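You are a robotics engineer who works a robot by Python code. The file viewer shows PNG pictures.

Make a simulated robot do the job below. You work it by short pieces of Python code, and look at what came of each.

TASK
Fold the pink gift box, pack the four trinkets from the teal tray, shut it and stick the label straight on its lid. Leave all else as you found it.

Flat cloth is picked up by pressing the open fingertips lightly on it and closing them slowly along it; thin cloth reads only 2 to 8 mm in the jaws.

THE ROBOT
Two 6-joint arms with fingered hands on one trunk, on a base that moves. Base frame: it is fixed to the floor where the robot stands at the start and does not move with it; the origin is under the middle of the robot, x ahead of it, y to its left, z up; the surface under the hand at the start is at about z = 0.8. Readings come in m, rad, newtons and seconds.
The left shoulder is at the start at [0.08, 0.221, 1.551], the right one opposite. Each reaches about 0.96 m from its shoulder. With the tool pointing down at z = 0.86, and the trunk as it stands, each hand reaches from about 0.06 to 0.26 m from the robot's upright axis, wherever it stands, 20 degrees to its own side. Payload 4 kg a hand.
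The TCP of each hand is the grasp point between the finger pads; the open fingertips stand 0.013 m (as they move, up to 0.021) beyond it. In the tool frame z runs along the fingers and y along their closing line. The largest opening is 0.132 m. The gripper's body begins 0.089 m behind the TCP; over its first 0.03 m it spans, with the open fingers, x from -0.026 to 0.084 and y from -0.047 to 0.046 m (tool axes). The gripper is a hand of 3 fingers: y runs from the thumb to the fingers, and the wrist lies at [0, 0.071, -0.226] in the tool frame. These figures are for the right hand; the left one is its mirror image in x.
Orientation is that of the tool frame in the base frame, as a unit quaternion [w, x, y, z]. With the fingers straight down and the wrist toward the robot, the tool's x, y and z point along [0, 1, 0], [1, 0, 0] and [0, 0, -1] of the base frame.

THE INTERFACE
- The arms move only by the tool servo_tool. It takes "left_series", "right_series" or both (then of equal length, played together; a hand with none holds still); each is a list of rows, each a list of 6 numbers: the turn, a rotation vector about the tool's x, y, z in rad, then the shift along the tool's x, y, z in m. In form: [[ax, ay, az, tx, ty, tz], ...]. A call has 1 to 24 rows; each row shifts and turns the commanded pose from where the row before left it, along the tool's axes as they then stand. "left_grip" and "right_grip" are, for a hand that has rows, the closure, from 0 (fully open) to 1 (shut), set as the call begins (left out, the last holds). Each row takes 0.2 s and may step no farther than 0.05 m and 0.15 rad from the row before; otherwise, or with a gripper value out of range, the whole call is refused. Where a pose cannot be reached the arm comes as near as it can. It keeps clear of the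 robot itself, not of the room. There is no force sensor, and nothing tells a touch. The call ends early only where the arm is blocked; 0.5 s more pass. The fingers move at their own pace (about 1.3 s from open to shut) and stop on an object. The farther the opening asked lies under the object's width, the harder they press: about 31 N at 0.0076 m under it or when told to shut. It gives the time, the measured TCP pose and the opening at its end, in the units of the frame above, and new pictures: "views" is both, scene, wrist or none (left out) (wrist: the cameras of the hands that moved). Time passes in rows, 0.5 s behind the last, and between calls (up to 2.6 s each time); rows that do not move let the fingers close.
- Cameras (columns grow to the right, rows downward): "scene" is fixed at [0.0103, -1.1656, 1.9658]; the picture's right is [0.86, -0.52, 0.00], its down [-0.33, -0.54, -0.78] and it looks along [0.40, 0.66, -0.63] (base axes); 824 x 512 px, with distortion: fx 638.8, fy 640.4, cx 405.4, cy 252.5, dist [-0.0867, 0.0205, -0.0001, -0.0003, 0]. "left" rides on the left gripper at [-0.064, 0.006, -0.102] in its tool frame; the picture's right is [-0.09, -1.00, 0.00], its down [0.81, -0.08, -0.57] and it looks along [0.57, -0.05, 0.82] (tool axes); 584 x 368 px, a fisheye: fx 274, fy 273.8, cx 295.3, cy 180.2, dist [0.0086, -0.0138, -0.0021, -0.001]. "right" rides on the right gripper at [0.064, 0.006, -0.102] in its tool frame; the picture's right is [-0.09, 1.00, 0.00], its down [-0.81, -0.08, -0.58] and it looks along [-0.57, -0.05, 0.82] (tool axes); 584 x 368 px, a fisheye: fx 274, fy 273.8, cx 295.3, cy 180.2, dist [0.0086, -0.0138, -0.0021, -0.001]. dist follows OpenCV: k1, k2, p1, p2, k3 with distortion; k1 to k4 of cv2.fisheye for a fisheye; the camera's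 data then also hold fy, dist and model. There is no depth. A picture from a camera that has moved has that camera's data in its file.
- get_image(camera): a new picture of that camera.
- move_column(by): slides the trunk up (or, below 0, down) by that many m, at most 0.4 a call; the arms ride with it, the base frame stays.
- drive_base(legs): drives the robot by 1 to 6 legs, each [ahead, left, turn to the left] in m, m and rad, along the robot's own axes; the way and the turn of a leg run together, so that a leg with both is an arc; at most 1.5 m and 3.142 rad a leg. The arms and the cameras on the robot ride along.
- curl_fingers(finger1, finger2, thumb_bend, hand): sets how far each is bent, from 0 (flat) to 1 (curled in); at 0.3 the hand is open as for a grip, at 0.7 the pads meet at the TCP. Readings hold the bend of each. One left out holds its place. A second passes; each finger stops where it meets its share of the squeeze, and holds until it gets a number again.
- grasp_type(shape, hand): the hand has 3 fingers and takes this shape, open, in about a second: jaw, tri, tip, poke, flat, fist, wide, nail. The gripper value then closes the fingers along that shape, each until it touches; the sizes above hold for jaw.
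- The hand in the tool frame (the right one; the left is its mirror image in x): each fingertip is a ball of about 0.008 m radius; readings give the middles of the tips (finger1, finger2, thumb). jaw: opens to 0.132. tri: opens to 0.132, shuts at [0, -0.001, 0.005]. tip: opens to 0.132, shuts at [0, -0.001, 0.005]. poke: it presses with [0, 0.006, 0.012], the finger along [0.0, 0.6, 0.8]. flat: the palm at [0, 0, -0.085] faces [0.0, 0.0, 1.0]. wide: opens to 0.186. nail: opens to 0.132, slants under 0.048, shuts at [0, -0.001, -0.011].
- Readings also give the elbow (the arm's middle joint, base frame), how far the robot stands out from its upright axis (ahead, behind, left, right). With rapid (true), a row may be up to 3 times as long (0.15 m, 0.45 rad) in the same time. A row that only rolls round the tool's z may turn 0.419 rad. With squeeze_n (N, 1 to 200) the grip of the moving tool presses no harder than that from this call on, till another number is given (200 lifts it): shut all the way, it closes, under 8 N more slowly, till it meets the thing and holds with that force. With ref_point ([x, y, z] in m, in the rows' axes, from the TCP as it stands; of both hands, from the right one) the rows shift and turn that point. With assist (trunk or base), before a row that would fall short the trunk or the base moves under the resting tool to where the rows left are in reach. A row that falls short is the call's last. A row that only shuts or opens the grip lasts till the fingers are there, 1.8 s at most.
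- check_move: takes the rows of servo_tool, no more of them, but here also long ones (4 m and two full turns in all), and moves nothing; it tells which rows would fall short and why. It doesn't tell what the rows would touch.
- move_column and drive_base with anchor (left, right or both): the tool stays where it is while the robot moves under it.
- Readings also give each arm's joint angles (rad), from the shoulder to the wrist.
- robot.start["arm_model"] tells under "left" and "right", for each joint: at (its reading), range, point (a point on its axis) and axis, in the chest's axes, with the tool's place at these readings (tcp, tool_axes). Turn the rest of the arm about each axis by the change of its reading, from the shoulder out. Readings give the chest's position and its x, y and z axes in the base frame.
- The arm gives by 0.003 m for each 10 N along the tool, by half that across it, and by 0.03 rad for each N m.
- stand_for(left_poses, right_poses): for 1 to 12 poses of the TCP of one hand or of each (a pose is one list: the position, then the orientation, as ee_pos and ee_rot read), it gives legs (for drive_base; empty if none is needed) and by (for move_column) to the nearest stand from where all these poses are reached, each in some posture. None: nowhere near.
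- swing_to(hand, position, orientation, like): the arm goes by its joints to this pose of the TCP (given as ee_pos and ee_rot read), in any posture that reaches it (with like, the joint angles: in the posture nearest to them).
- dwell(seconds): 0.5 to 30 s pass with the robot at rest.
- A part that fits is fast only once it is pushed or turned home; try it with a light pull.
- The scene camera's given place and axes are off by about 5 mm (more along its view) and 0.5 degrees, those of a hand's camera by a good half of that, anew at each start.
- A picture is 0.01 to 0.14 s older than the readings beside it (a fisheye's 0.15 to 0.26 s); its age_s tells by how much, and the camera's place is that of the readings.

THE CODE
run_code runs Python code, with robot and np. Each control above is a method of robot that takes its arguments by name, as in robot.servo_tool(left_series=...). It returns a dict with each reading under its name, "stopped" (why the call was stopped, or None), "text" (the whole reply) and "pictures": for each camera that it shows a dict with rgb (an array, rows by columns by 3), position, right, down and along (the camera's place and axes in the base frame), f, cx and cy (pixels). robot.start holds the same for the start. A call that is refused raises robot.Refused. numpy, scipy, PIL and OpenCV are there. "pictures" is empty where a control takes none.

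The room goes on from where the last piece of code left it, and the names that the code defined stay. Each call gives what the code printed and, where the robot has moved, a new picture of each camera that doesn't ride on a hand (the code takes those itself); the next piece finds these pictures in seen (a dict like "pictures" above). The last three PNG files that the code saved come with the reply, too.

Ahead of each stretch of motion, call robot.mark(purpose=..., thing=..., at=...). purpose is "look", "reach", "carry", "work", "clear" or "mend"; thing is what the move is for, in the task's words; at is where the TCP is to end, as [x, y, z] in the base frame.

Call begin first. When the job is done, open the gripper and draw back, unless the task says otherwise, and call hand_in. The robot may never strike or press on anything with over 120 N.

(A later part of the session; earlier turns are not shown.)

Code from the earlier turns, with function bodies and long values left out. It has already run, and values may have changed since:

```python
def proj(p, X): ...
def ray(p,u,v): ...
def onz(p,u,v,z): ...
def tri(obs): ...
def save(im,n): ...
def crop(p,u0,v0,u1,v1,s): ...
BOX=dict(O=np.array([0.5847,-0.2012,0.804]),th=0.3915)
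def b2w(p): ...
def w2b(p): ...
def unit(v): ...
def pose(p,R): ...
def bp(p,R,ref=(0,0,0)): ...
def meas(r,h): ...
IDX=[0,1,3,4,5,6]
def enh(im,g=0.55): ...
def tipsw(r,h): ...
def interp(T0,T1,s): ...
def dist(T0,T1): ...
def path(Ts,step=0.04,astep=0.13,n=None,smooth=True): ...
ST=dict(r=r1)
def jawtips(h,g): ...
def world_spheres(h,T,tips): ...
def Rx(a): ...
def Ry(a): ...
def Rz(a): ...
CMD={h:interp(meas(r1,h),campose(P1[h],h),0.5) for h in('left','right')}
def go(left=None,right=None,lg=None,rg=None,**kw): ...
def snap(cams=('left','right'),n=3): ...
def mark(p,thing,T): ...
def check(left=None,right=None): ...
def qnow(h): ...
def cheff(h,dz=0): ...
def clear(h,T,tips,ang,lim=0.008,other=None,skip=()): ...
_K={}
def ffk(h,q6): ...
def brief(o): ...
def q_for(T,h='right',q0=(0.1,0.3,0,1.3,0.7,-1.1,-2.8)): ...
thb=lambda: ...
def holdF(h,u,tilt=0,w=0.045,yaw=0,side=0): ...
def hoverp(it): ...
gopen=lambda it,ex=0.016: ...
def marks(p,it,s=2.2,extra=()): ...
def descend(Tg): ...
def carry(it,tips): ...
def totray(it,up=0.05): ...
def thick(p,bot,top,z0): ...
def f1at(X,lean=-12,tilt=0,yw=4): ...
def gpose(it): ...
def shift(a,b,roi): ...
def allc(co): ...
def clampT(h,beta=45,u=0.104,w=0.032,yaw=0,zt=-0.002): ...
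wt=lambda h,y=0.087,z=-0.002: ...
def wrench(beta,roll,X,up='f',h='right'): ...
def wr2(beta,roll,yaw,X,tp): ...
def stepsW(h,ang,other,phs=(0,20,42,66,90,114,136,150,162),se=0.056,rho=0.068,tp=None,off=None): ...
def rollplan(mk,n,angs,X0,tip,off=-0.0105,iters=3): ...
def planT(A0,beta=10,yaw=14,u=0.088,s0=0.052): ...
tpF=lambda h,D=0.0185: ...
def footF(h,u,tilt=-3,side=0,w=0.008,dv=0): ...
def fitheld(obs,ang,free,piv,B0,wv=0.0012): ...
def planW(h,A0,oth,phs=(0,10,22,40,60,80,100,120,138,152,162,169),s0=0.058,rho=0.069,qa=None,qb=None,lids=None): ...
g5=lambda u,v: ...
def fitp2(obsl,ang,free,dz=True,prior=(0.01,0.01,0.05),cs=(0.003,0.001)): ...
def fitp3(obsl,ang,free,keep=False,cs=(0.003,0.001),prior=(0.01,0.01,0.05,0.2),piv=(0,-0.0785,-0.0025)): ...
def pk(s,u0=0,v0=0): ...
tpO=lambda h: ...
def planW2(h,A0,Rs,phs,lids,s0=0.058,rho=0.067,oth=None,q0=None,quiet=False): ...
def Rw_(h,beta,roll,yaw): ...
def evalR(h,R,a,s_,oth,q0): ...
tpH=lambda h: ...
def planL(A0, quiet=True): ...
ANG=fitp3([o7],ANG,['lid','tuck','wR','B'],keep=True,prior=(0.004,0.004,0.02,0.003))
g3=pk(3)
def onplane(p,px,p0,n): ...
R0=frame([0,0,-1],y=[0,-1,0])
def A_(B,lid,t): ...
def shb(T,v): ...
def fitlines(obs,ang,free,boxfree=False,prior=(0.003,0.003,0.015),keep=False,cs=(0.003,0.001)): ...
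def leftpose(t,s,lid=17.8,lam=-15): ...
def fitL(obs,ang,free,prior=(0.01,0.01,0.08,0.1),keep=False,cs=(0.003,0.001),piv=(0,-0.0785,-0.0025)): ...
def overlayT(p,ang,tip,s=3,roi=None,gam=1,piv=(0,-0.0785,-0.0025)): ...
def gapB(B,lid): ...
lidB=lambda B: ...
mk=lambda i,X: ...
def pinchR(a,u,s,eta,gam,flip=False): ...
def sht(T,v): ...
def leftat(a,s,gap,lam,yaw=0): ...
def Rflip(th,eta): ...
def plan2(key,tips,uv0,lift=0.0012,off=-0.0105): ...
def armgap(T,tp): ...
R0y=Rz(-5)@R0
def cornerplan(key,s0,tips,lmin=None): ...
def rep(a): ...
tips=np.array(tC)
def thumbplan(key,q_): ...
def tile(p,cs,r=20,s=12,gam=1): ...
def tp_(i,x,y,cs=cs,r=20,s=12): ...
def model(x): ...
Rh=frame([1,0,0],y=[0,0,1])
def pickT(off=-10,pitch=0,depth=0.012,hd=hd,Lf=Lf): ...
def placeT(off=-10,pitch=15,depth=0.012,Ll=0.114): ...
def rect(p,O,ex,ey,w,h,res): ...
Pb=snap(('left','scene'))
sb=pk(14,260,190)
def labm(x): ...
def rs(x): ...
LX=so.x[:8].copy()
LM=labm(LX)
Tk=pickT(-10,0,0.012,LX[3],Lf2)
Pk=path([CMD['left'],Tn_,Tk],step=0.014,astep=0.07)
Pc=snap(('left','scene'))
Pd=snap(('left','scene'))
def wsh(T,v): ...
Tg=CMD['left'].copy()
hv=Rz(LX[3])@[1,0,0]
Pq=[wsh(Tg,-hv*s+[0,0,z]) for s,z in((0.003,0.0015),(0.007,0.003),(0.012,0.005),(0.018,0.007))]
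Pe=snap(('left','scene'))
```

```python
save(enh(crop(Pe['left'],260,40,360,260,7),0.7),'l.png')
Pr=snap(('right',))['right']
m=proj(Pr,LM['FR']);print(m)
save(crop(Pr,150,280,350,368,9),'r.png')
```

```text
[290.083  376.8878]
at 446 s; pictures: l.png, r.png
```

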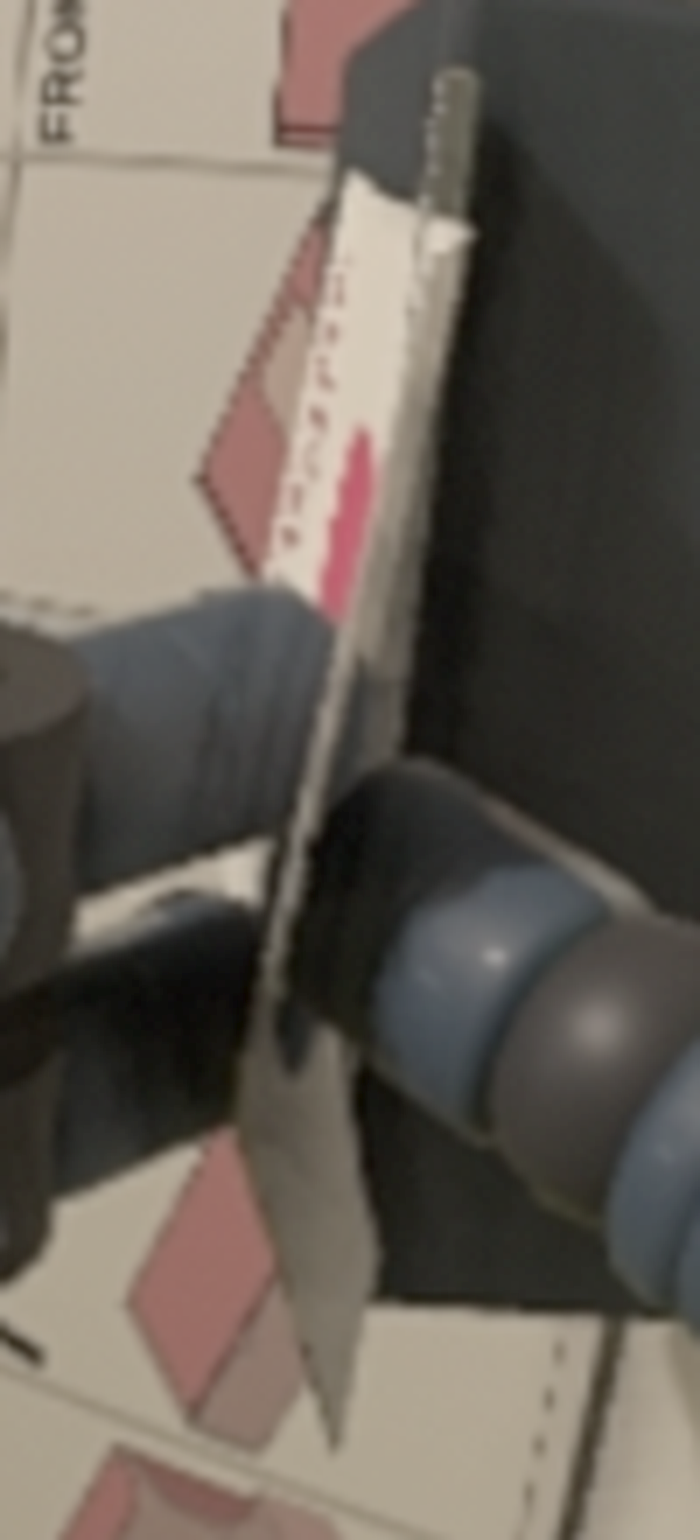

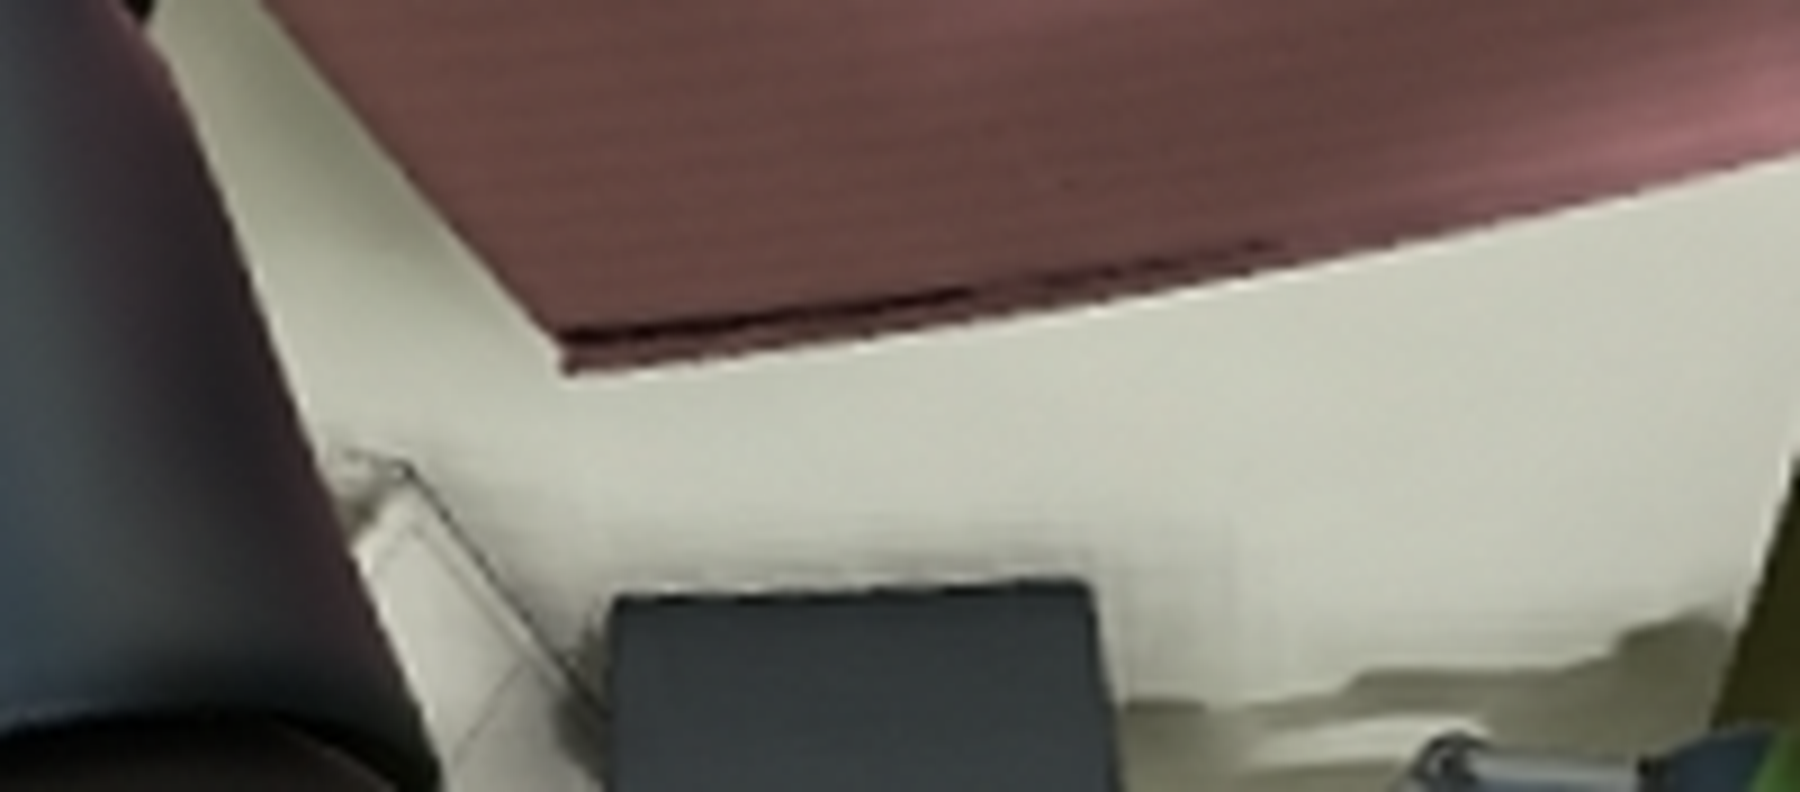

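```python
Pq=[wsh(Tg,-hv*s+[0,y,z]) for s,y,z in((0.026,0,0.014),(0.034,-0.002,0.028),(0.040,-0.008,0.046),(0.044,-0.02,0.064),(0.046,-0.036,0.078))]
check(left=Pq)
mark('carry','label',placeT(-10,17))
go(left=Pq,lg=1.0,squeeze_n=10)
Pf=snap(('left','scene'))
save(crop(Pf['left'],0,0,584,368,3),'l.png')
save(crop(Pf['scene'],255,170,355,260,13),'s.png')
```

```text
every row is in reach
left fingertips at the last pose, as now bent (base frame): [[0.475, 0.214, 0.957], [0.477, 0.238, 0.957], [0.473, 0.226, 0.946]]
left t 448.1 tcp [-0.4297  0.0082  0.1451] err mm [-2.  -1.1 -1.5] deg [ 0.  -0.4  0. ] gap 0.0 q [ 0.96 -0.07  1.57  0.85 -1.22 -1.35] 
   tips tool [[-12.0, 4.8, 4.9], [11.8, 5.0, 4.8], [-1.0, -8.6, 3.1]] box [[-416.8, 8.4, 150.0], [-439.0, 17.1, 150.0], [-427.6, 10.8, 136.5]]
at 448 s; pictures: scene, l.png, s.png
```

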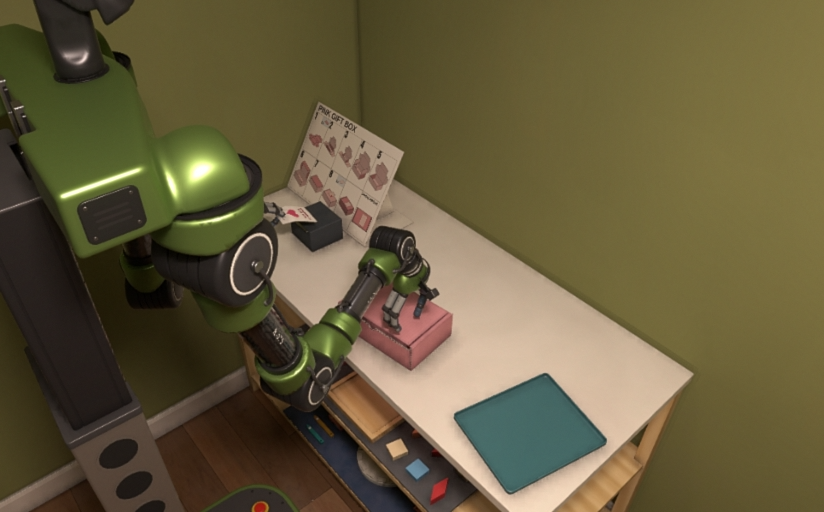

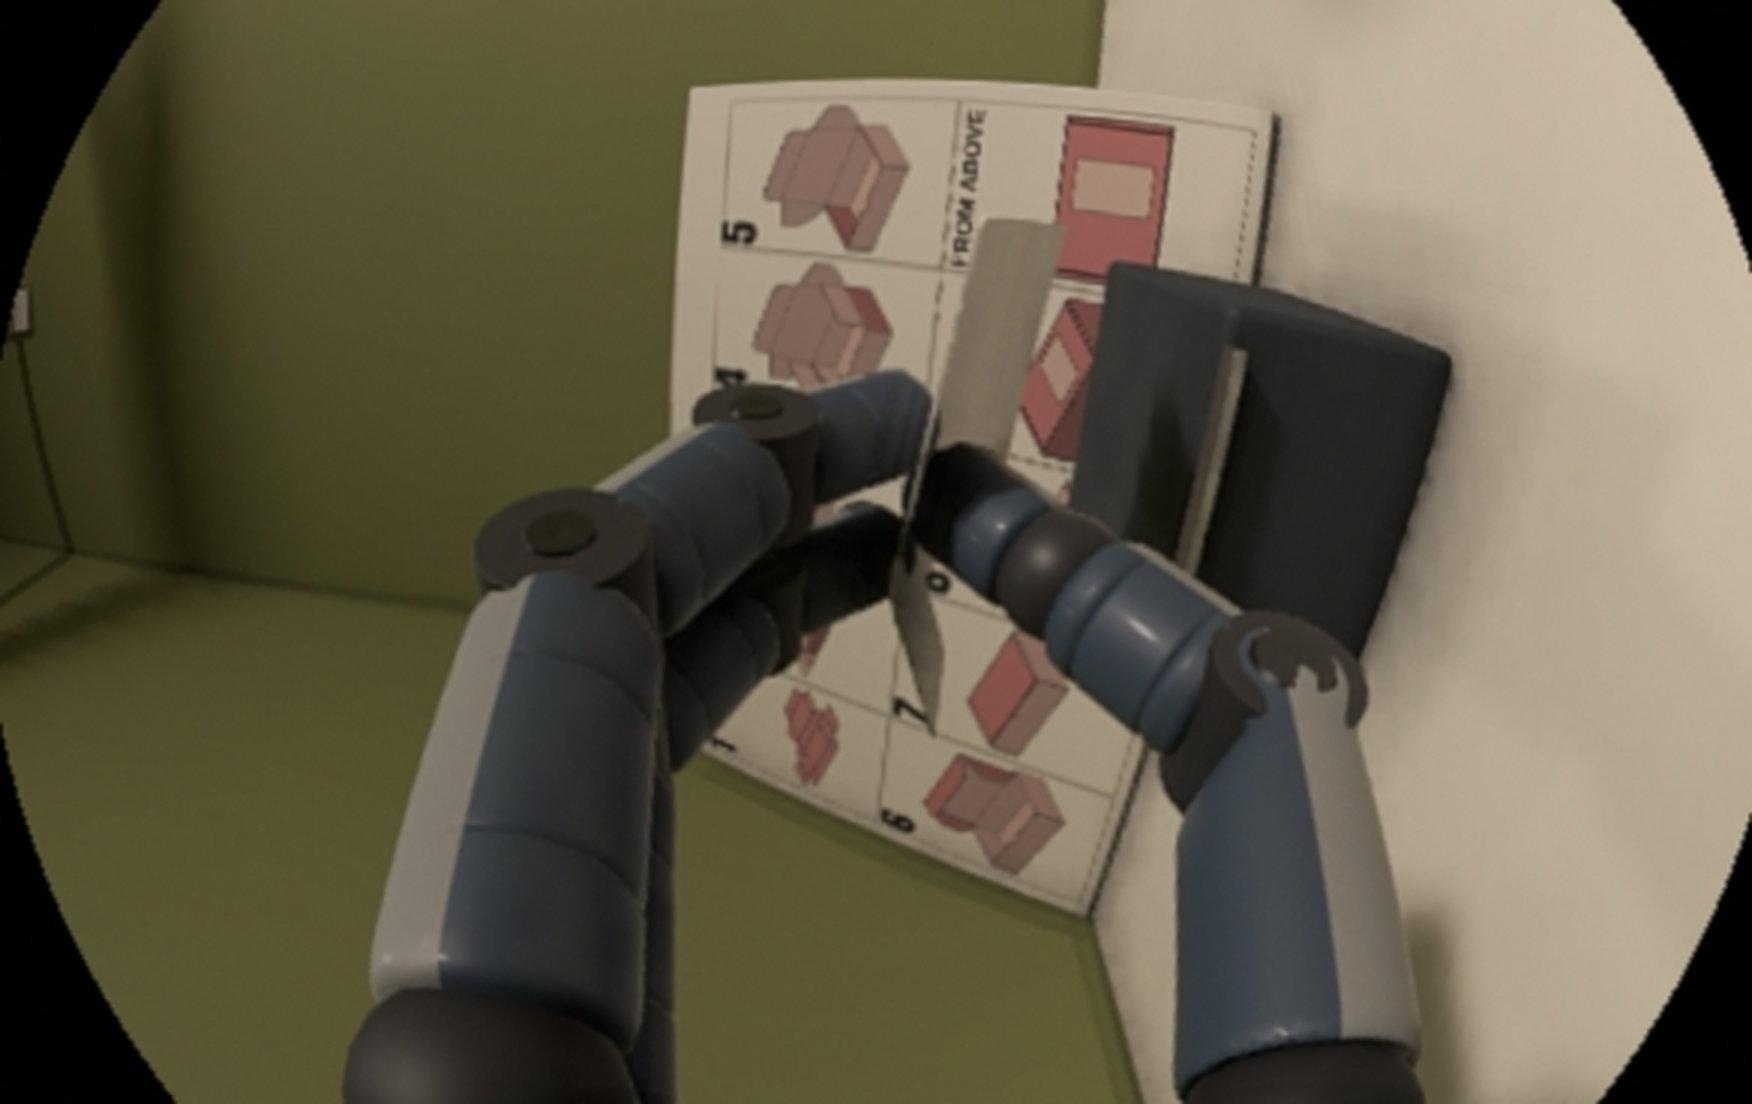

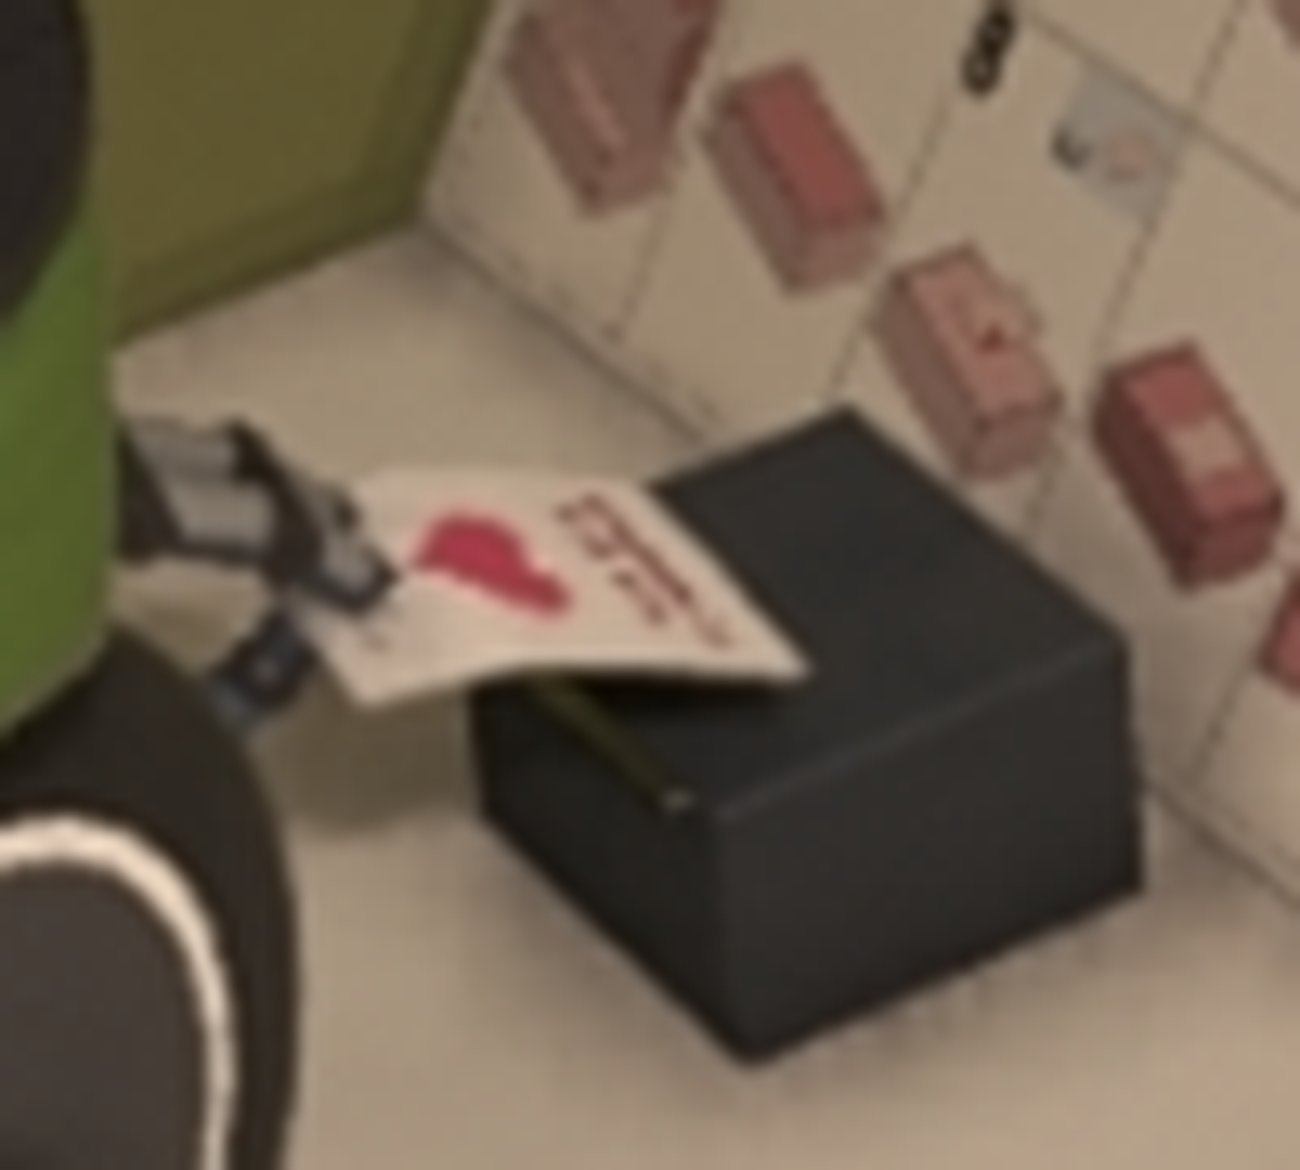

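```python
sf=pk(13,255,170)
def tri2(*ob):
    A=np.zeros((3,3));B=np.zeros(3)
    for p_,px in ob:
        r_=unit(ray(p_,*px));M=np.eye(3)-np.outer(r_,r_);A+=M;B+=M@p_['position']
    X=np.linalg.solve(A,B);return X,[round(float(np.hypot(*(proj(p_,X)-px))),1) for p_,px in ob]
Mh=meas(ST['r'],'left');pin=tipsw(ST['r'],'left');pc_=(pin[:2].mean(0)+pin[2])/2;print(pc_)
Rl=Rz(LX[3])
for n_,a_,b2 in(('BR',g3(1066,226),sf(812,678)),('FR',g3(988,219),sf(362,708))):
    X,e=tri2((Pf['left'],a_),(Pf['scene'],b2));print(n_,X.round(4),((X-pc_)@Rl).round(4),e)
    if n_=='BR': XBR=X
for z in np.arange(-0.012,0.013,0.004):
    X=onz(Pf['scene'],*sf(632,478),XBR[2]+z);print(round(z,3),((X-pc_)@Rl).round(4),np.linalg.norm(X-XBR).round(4),(proj(Pf['left'],X)*3).round(0))
save(enh(crop(Pf['left'],270,55,380,260,7),0.7),'l.png')
```

```text
[0.4733 0.2268 0.9492]
BR [0.5739 0.197  0.911 ] [ 0.0968 -0.0403 -0.0382] [0.9, 0.2]
FR [0.4692 0.1852 0.948 ] [-0.0086 -0.0409 -0.0012] [4.7, 0.7]
-0.012 [ 0.1132  0.0634 -0.0502] 0.1056 [1039.  563.]
-0.008 [ 0.1105  0.0581 -0.0462] 0.0997 [1031.  551.]
-0.004 [ 0.1078  0.0529 -0.0422] 0.0939 [1023.  538.]
0.0 [ 0.105   0.0477 -0.0382] 0.0884 [1014.  525.]
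0.004 [ 0.1023  0.0424 -0.0342] 0.083 [1005.  511.]
0.008 [ 0.0996  0.0372 -0.0302] 0.078 [995. 496.]
0.012 [ 0.0969  0.032  -0.0262] 0.0733 [985. 481.]
at 448 s; pictures: l.png
```

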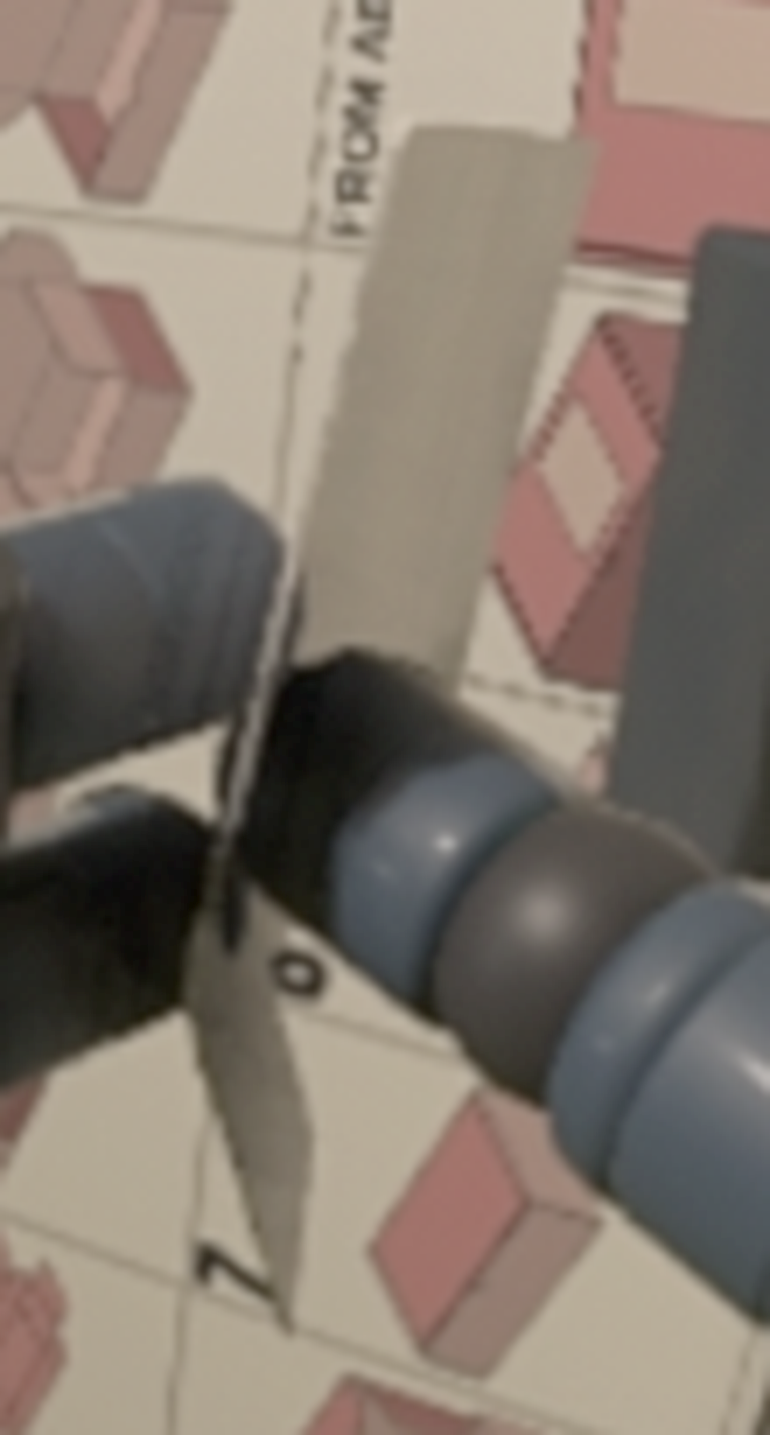

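```python
r=ST['r'];print([k for k in r if 'elbow' in k],[r[k] for k in r if 'elbow' in k])
for h in('left','right'):
    out=ffk(h,qnow(h)[IDX]);print(h,type(out[1]),np.round(out[1],3) if not isinstance(out[1],dict) else out[1])
print(R0y)
```

```text
['left_elbow', 'right_elbow'] [[0.088, -0.0557, 1.0861], [0.237, -0.4458, 1.1019]]
left <class 'numpy.ndarray'> [ 0.083  0.232 -0.376]
right <class 'numpy.ndarray'> [ 0.182 -0.175 -0.358]
[[ 0.9962 -0.0872  0.    ]
 [-0.0872 -0.9962  0.    ]
 [ 0.      0.     -1.    ]]
at 448 s; pictures: none, as the robot has not moved
```

```python
def armpts(h,T,q0):
    q,e=q_for(T,h,q0);ch=cheff(h);el=ch[:3,:3]@ffk(h,q)[1]+ch[:3,3];wr=T[:3,:3]@[0,0.071,-0.226]+T[:3,3];s_=ch[:3,:3]@_K[h][0][1][2]+ch[:3,3]
    return q,e,s_,el,wr
def body(h,T,tp,q0):
    q,e,s_,el,wr=armpts(h,T,q0);nm,c,rad=world_spheres(h,T,tp)
    fa=np.linspace(el,wr,10);ua=np.linspace(s_,el,8)
    return q,e,nm+['fore']*10+['upper']*8,np.vstack([c,fa,ua]),np.r_[rad,[0.07,0.065,0.06,0.055,0.045,0.045,0.045,0.05,0.06,0.06],[0.07]*8]
def armsep(TL,tl,qL,TR,tr,qR):
    a=body('left',TL,tl,qL);b2=body('right',TR,tr,qR);D=np.linalg.norm(a[3][:,None]-b2[3][None],axis=2)-a[4][:,None]-b2[4][None];i,j=np.unravel_index(D.argmin(),D.shape)
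    return round(D.min()*1000),a[2][i],b2[2][j],a[0],b2[0],max(a[1],b2[1])
pcT=np.array([0,-0.0015,0.004]);tS=np.array([[-.012,.005,.005],[.012,.005,.005],[0,-.008,.003]])
def layT(X,pitch,roll=0,dyaw=0):
    R=Rz(np.degrees(BOX['th'])+dyaw)@Ry(pitch)@Rx(roll)@Rz(-10)@Rh;return pose(b2w(np.array(X,float))-R@pcT,R)
for pit in(0,5,10,15,20,25,30):
    for hh in np.arange(0.012,0.07,0.001):
        X=[0.020,0.0577-np.sqrt(0.1035**2-hh**2),0.0745+hh];T=layT(X,pit,-5);c_=clear('left',T,tS,ANG,0.004)
        if not c_: print(pit,hh.round(3),np.round(X,4),q_for(T,'left',[-0.68,-0.15,1.71,-0.37,-1.09,0.79])[0].round(2));break
qL0=[-0.68,-0.15,1.71,-0.37,-1.09,0.79]
for pit,hh in((5,0.055),(25,0.024)):
  TL=layT([0.02,-0.04,0.0745+hh],pit,-5)
  for yaw in(0,30,60,90):
    for lam in(0,-15):
      for z in(0.085,0.14):
        TR=bp([0.02,0.04,z],Rz(yaw)@Rx(lam)@R0,[0,0,0.005])
        s_=armsep(TL,tS,qL0,TR,jawtips('right',0.85),qnow('right')[IDX]+[0,0,0,0,0,np.radians(yaw)])
        print(pit,yaw,lam,z,s_[:3],s_[4].round(2),round(s_[5],3))
```

```text
0 0.057 [ 0.02   -0.0287  0.1315] [-0.71 -0.18  1.63 -0.7  -0.8   1.08]
5 0.05 [ 0.02   -0.0329  0.1245] [-0.71 -0.18  1.67 -0.57 -0.87  0.99]
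10 0.042 [ 0.02   -0.0369  0.1165] [-0.69 -0.18  1.7  -0.46 -0.93  0.92]
15 0.036 [ 0.02   -0.0393  0.1105] [-0.68 -0.17  1.73 -0.36 -1.01  0.85]
20 0.032 [ 0.02   -0.0407  0.1065] [-0.65 -0.15  1.75 -0.26 -1.1   0.79]
25 0.029 [ 0.02   -0.0417  0.1035] [-0.63 -0.13  1.77 -0.18 -1.19  0.74]
30 0.025 [ 0.02   -0.0427  0.0995] [-0.6  -0.11  1.78 -0.1  -1.28  0.7 ]
5 0 0 0.085 (13, 'f2_tip', 'f2_1') [-0.47  0.38  1.29 -0.22 -0.99 -2.8 ] 0.0
5 0 0 0.14 (36, 'f2_tip', 'f2_2') [-0.47  0.39  1.43 -0.2  -1.15 -2.84] 0.0
5 0 -15 0.085 (29, 'f2_tip', 'f2_1') [-0.44  0.57  1.01 -0.11 -1.15 -2.86] 0.0
5 0 -15 0.14 (43, 'f2_tip', 'f2_2') [-0.44  0.57  1.18 -0.11 -1.32 -2.88] 0.0
5 30 0 0.085 (17, 'f1_tip', 'f2_1') [-0.4   0.38  1.29  0.24 -1.   -3.51] 0.0
5 30 0 0.14 (37, 'f2_tip', 'f2_2') [-0.4   0.39  1.43  0.22 -1.15 -3.47] 0.0
5 30 -15 0.085 (30, 'f2_tip', 'f2_1') [-0.43  0.57  1.01  0.13 -1.16 -3.44] 0.0
5 30 -15 0.14 (40, 'f2_tip', 'f2_2') [-0.43  0.57  1.18  0.12 -1.32 -3.42] 0.0
5 60 0 0.085 (34, 'f1_tip', 'f2_1') [-0.34  0.45  1.19  0.57 -1.2  -4.12] 0.0
5 60 0 0.14 (43, 'f1_tip', 'f2_2') [-0.34  0.45  1.34  0.54 -1.33 -4.04] 0.0
5 60 -15 0.085 (38, 'f1_tip', 'f2_1') [-0.42  0.58  0.99  0.33 -1.27 -4.  ] 0.0
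5 60 -15 0.14 (45, 'f1_tip', 'f2_2') [-0.42  0.58  1.16  0.32 -1.43 -3.94] 0.0
5 90 0 0.085 (46, 'f2_2', 'knob') [-0.31  0.56  1.    0.7  -1.47 -4.62] 0.0
5 90 0 0.14 (53, 'f1_tip', 'f2_2') [-0.31  0.55  1.18  0.69 -1.6  -4.52] 0.0
5 90 -15 0.085 (43, 'f2_2', 'knob') [-0.42  0.6   0.97  0.43 -1.46 -4.5 ] 0.0
5 90 -15 0.14 (53, 'f1_tip', 'f2_tip') [-0.42  0.59  1.14  0.43 -1.61 -4.43] 0.0
25 0 0 0.085 (11, 'fore', 'fore') [-0.47  0.38  1.29 -0.22 -0.99 -2.8 ] 0.0
25 0 0 0.14 (27, 'fore', 'fore') [-0.47  0.39  1.43 -0.2  -1.15 -2.84] 0.0
25 0 -15 0.085 (28, 'fore', 'fore') [-0.44  0.57  1.01 -0.11 -1.15 -2.86] 0.0
25 0 -15 0.14 (38, 'fore', 'fore') [-0.44  0.57  1.18 -0.11 -1.32 -2.88] 0.0
25 30 0 0.085 (23, 'f1_2', 'f2_1') [-0.4   0.38  1.29  0.24 -1.   -3.51] 0.0
25 30 0 0.14 (42, 'fore', 'fore') [-0.4   0.39  1.43  0.22 -1.15 -3.47] 0.0
25 30 -15 0.085 (30, 'fore', 'fore') [-0.43  0.57  1.01  0.13 -1.16 -3.44] 0.0
25 30 -15 0.14 (40, 'fore', 'fore') [-0.43  0.57  1.18  0.12 -1.32 -3.42] 0.0
25 60 0 0.085 (34, 'f1_tip', 'f2_1') [-0.34  0.45  1.19  0.57 -1.2  -4.12] 0.0
25 60 0 0.14 (51, 'f1_2', 'f2_tip') [-0.34  0.45  1.34  0.54 -1.33 -4.04] 0.0
25 60 -15 0.085 (32, 'fore', 'fore') [-0.42  0.58  0.99  0.33 -1.27 -4.  ] 0.0
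25 60 -15 0.14 (42, 'fore', 'fore') [-0.42  0.58  1.16  0.32 -1.43 -3.94] 0.0
25 90 0 0.085 (51, 'f1_tip', 'f2_2') [-0.31  0.56  1.    0.7  -1.47 -4.62] 0.0
25 90 0 0.14 (58, 'f1_2', 'f2_tip') [-0.31  0.55  1.18  0.69 -1.6  -4.52] 0.0
25 90 -15 0.085 (35, 'fore', 'fore') [-0.42  0.6   0.97  0.43 -1.46 -4.5 ] 0.0
25 90 -15 0.14 (43, 'fore', 'fore') [-0.42  0.59  1.14  0.43 -1.61 -4.43] 0.0
at 448 s; pictures: none, as the robot has not moved
```

```python
def ease(Ts,n,p=1.6):
    D=path(Ts,n=200);s=np.linspace(0,1,n+1)[1:];s=s**p/(s**p+(1-s)**p);s=0.45*np.linspace(0,1,n+1)[1:]+0.55*s
    return [D[max(0,int(round(x*200))-1)] for x in s]
Th=layT([0.020,-0.034,0.147],10,-5)
Tm=interp(CMD['left'],Th,0.55);Tm[2,3]+=0.022
PL=ease([CMD['left'],Tm,Th],16)
fm=tips[:2].mean(0)
TRh2=bp([0.022,0.066,0.150],Rx(-7)@R0y,fm)
TRm2=interp(CMD['right'],TRh2,0.5);TRm2[2,3]+=0.008
PR=ease([CMD['right'],TRm2,TRh2],8);PR=PR+[PR[-1]]*(len(PL)-len(PR))
qL=qnow('left')[IDX];qR=qnow('right')[IDX];prev=CMD['left']
for i,(A_l,A_r) in enumerate(zip(PL,PR)):
    s_=armsep(A_l,tS,qL,A_r,tips,qR);qL,qR=s_[3],s_[4]
    print(i,round(dist(prev,A_l)[0],3),w2b(A_l[:3,3]).round(3),s_[:3],qL.round(2),qR.round(2),brief(clear('left',A_l,tS,ANG,0.03)),'|',brief(clear('right',A_r,tips,ANG,0.03)));prev=A_l
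check(left=PL,right=PR)
```

```text
0 0.016 [-0.412  0.008  0.15 ] (264, 'fore', 'fore') [ 0.92 -0.1   1.62  0.84 -1.2  -1.31] [-0.4   0.24  1.6  -0.18 -1.3  -2.83] clear | lid:th_tip=29@None
1 0.021 [-0.392  0.006  0.153] (254, 'fore', 'fore') [ 0.88 -0.15  1.68  0.82 -1.17 -1.25] [-0.4   0.29  1.55 -0.18 -1.3  -2.83] clear | clear
2 0.023 [-0.37   0.003  0.157] (248, 'fore', 'fore') [ 0.82 -0.2   1.74  0.79 -1.14 -1.19] [-0.41  0.35  1.49 -0.18 -1.29 -2.82] clear | clear
3 0.029 [-0.341  0.     0.161] (246, 'upper', 'upper') [ 0.74 -0.25  1.8   0.75 -1.09 -1.09] [-0.41  0.42  1.4  -0.19 -1.27 -2.82] clear | clear
4 0.029 [-0.311 -0.003  0.164] (248, 'upper', 'upper') [ 0.65 -0.3   1.86  0.69 -1.03 -0.98] [-0.42  0.49  1.29 -0.19 -1.24 -2.81] clear | clear
5 0.034 [-0.278 -0.006  0.167] (252, 'upper', 'upper') [ 0.52 -0.35  1.91  0.62 -0.96 -0.84] [-0.42  0.56  1.19 -0.2  -1.21 -2.8 ] clear | clear
6 0.036 [-0.242 -0.01   0.169] (230, 'f1_tip', 'f2_1') [ 0.37 -0.39  1.95  0.5  -0.89 -0.65] [-0.42  0.62  1.1  -0.2  -1.17 -2.78] clear | clear
7 0.038 [-0.204 -0.014  0.17 ] (194, 'f1_tip', 'f2_1') [ 0.19 -0.42  1.98  0.35 -0.83 -0.4 ] [-0.43  0.66  1.02 -0.2  -1.14 -2.78] clear | clear
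8 0.038 [-0.166 -0.018  0.17 ] (160, 'f1_tip', 'f2_1') [ 0.01 -0.42  1.99  0.16 -0.8  -0.12] [-0.43  0.66  1.02 -0.2  -1.14 -2.78] clear | clear
9 0.036 [-0.13  -0.022  0.168] (130, 'f1_tip', 'f2_1') [-0.16 -0.4   1.99 -0.01 -0.81  0.14] [-0.43  0.66  1.02 -0.2  -1.14 -2.78] clear | clear
10 0.034 [-0.097 -0.025  0.166] (105, 'f1_tip', 'f2_1') [-0.31 -0.37  1.97 -0.15 -0.84  0.36] [-0.43  0.66  1.02 -0.2  -1.14 -2.78] clear | clear
11 0.029 [-0.068 -0.028  0.163] (88, 'f1_tip', 'f2_1') [-0.42 -0.34  1.94 -0.25 -0.88  0.52] [-0.43  0.66  1.02 -0.2  -1.14 -2.78] clear | clear
12 0.029 [-0.039 -0.032  0.159] (76, 'f1_tip', 'f2_1') [-0.52 -0.29  1.9  -0.33 -0.93  0.65] [-0.43  0.66  1.02 -0.2  -1.14 -2.78] clear | clear
13 0.023 [-0.017 -0.034  0.156] (73, 'f1_tip', 'f2_1') [-0.59 -0.25  1.86 -0.37 -0.96  0.74] [-0.43  0.66  1.02 -0.2  -1.14 -2.78] clear | clear
14 0.021 [ 0.004 -0.036  0.152] (63, 'fore', 'fore') [-0.65 -0.21  1.83 -0.41 -0.99  0.81] [-0.43  0.66  1.02 -0.2  -1.14 -2.78] clear | clear
15 0.016 [ 0.019 -0.038  0.149] (52, 'fore', 'fore') [-0.69 -0.18  1.79 -0.43 -1.01  0.86] [-0.43  0.66  1.02 -0.2  -1.14 -2.78] clear | clear
left hand would fall short: row 8 (row 8: the arm would meet the robot's body; short by 0.03 m and 0.017 rad; another posture of the arm reaches the last pose; with assist the robot looks for a place from which the rows are in reach)
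left fingertips at the last pose, as now bent (base frame): [[0.569, -0.225, 0.962], [0.565, -0.201, 0.96], [0.563, -0.215, 0.948]]
right fingertips at the last pose, as now bent (base frame): [[0.665, -0.196, 0.957], [0.66, -0.173, 0.957], [0.732, -0.168, 0.949]]
at 448 s; pictures: scene
```

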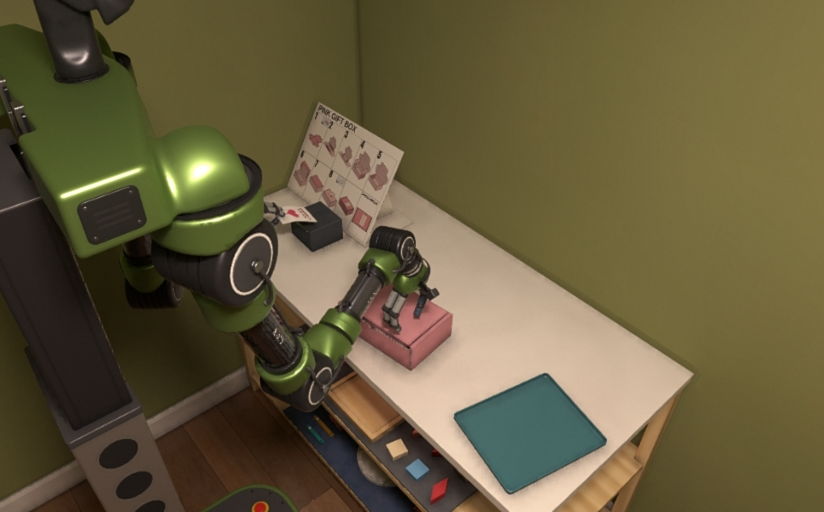

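```python
Tm1=interp(CMD['left'],Th,0.25);Tm1[:3,3]+=[0.030,0,0.016]
Tm=interp(CMD['left'],Th,0.55);Tm[:3,3]+=[0.042,0,0.022]
PL=ease([CMD['left'],Tm1,Tm,Th],16)
qL=qnow('left')[IDX];qR=qnow('right')[IDX];prev=CMD['left']
for i,(A_l,A_r) in enumerate(zip(PL,PR)):
    s_=armsep(A_l,tS,qL,A_r,tips,qR);qL,qR=s_[3],s_[4]
    far=A_l[:3,3]+A_l[:3,:3]@(Rz(-10)@Rh).T@[0.102,0,-0.036]
    print(i,round(dist(prev,A_l)[0],3),w2b(A_l[:3,3]).round(3),s_[:3],qL.round(2),'far',far.round(3),brief(clear('left',A_l,tS,ANG,0.03)));prev=A_l
check(left=PL,right=PR)
```

```text
0 0.016 [-0.412  0.013  0.149] (266, 'upper', 'fore') [ 0.91 -0.1   1.61  0.84 -1.19 -1.3 ] far [0.58  0.224 0.919] clear
1 0.021 [-0.392  0.016  0.153] (258, 'upper', 'fore') [ 0.86 -0.13  1.65  0.81 -1.16 -1.24] far [0.59  0.206 0.921] clear
2 0.023 [-0.369  0.02   0.156] (253, 'upper', 'fore') [ 0.79 -0.16  1.7   0.78 -1.12 -1.16] far [0.599 0.187 0.924] clear
3 0.03 [-0.34   0.024  0.16 ] (251, 'upper', 'upper') [ 0.7  -0.2   1.75  0.73 -1.07 -1.06] far [0.611 0.161 0.927] clear
4 0.03 [-0.31   0.026  0.163] (252, 'upper', 'upper') [ 0.6  -0.24  1.8   0.67 -1.01 -0.94] far [0.622 0.134 0.929] clear
5 0.035 [-0.276  0.028  0.165] (253, 'f1_tip', 'knob') [ 0.48 -0.27  1.84  0.59 -0.95 -0.79] far [0.634 0.103 0.93 ] clear
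6 0.038 [-0.238  0.031  0.168] (217, 'f1_tip', 'knob') [ 0.33 -0.29  1.87  0.47 -0.89 -0.59] far [0.647 0.069 0.931] clear
7 0.039 [-0.199  0.03   0.169] (178, 'f1_tip', 'f2_1') [ 0.17 -0.3   1.9   0.32 -0.85 -0.37] far [0.657 0.033 0.931] clear
8 0.038 [-0.162  0.021  0.17 ] (143, 'f1_tip', 'f2_1') [ 0.02 -0.31  1.92  0.17 -0.83 -0.13] far [ 0.66  -0.004  0.93 ] clear
9 0.036 [-0.127  0.01   0.169] (113, 'f1_tip', 'f2_1') [-0.13 -0.32  1.93  0.02 -0.83  0.09] far [ 0.659 -0.039  0.928] clear
10 0.034 [-0.095 -0.     0.166] (89, 'f1_tip', 'f2_1') [-0.27 -0.31  1.92 -0.12 -0.85  0.3 ] far [ 0.658 -0.072  0.924] clear
11 0.03 [-0.067 -0.01   0.163] (73, 'f1_tip', 'f2_1') [-0.39 -0.29  1.91 -0.22 -0.88  0.47] far [ 0.657 -0.1    0.92 ] clear
12 0.03 [-0.038 -0.019  0.159] (64, 'f1_tip', 'f2_1') [-0.49 -0.26  1.88 -0.31 -0.92  0.62] far [ 0.656 -0.129  0.915] clear
13 0.023 [-0.016 -0.026  0.156] (66, 'f1_tip', 'f2_1') [-0.57 -0.24  1.85 -0.36 -0.96  0.72] far [ 0.655 -0.152  0.91 ] clear
14 0.021 [ 0.004 -0.032  0.152] (62, 'fore', 'fore') [-0.64 -0.21  1.82 -0.4  -0.99  0.8 ] far [ 0.654 -0.172  0.906] clear
15 0.017 [ 0.019 -0.038  0.149] (52, 'fore', 'fore') [-0.69 -0.18  1.79 -0.43 -1.01  0.86] far [ 0.654 -0.188  0.902] clear
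every row is in reach
left fingertips at the last pose, as now bent (base frame): [[0.569, -0.224, 0.962], [0.566, -0.201, 0.96], [0.564, -0.215, 0.948]]
right fingertips at the last pose, as now bent (base frame): [[0.665, -0.196, 0.957], [0.66, -0.173, 0.957], [0.732, -0.168, 0.949]]
at 448 s; pictures: scene
```

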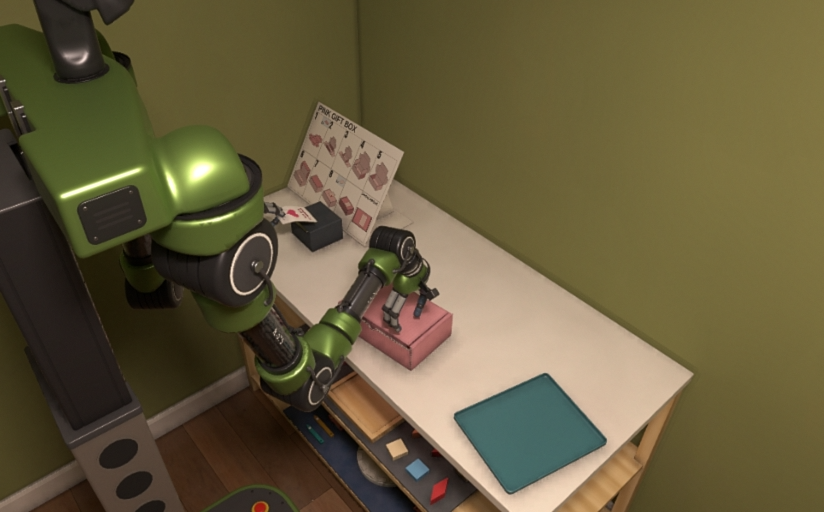

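```python
mark('carry','label',layT([0.020,-0.040,0.1085],18,-5))
go(left=PL,right=PR)
Pg=snap(('left','scene','right'))
save(crop(Pg['left'],0,0,584,368,3),'l.png')
save(crop(Pg['right'],0,0,584,368,3),'r.png')
save(crop(Pg['scene'],320,230,470,380,8),'s.png')
```

```text
left t 452.4 tcp [ 0.0176 -0.0371  0.1504] err mm [-1.6  0.5  1.3] deg [ 0.1 -0.2 -0.3] gap 0.0 q [-0.68 -0.18  1.79 -0.43 -1.01  0.86] 
   tips tool [[-12.0, 4.8, 4.9], [11.8, 5.0, 4.8], [-1.0, -8.6, 3.1]] box [[29.8, -33.5, 155.8], [6.4, -29.7, 153.2], [19.9, -35.8, 141.6]]
right t 452.4 tcp [0.0237 0.1013 0.151 ] err mm [-1.1 -0.3  0.3] deg [-0.1 -0.   0.2] gap 0.0556 q [-0.43  0.66  1.02 -0.21 -1.14 -2.78] 
   tips tool [[11.7, 34.7, 4.7], [-12.4, 35.4, 4.9], [-1.0, -37.1, 3.5]] box [[32.5, 65.4, 150.8], [8.5, 66.7, 150.4], [25.8, 137.6, 142.9]]
at 452 s; pictures: scene, l.png, r.png, s.png
```

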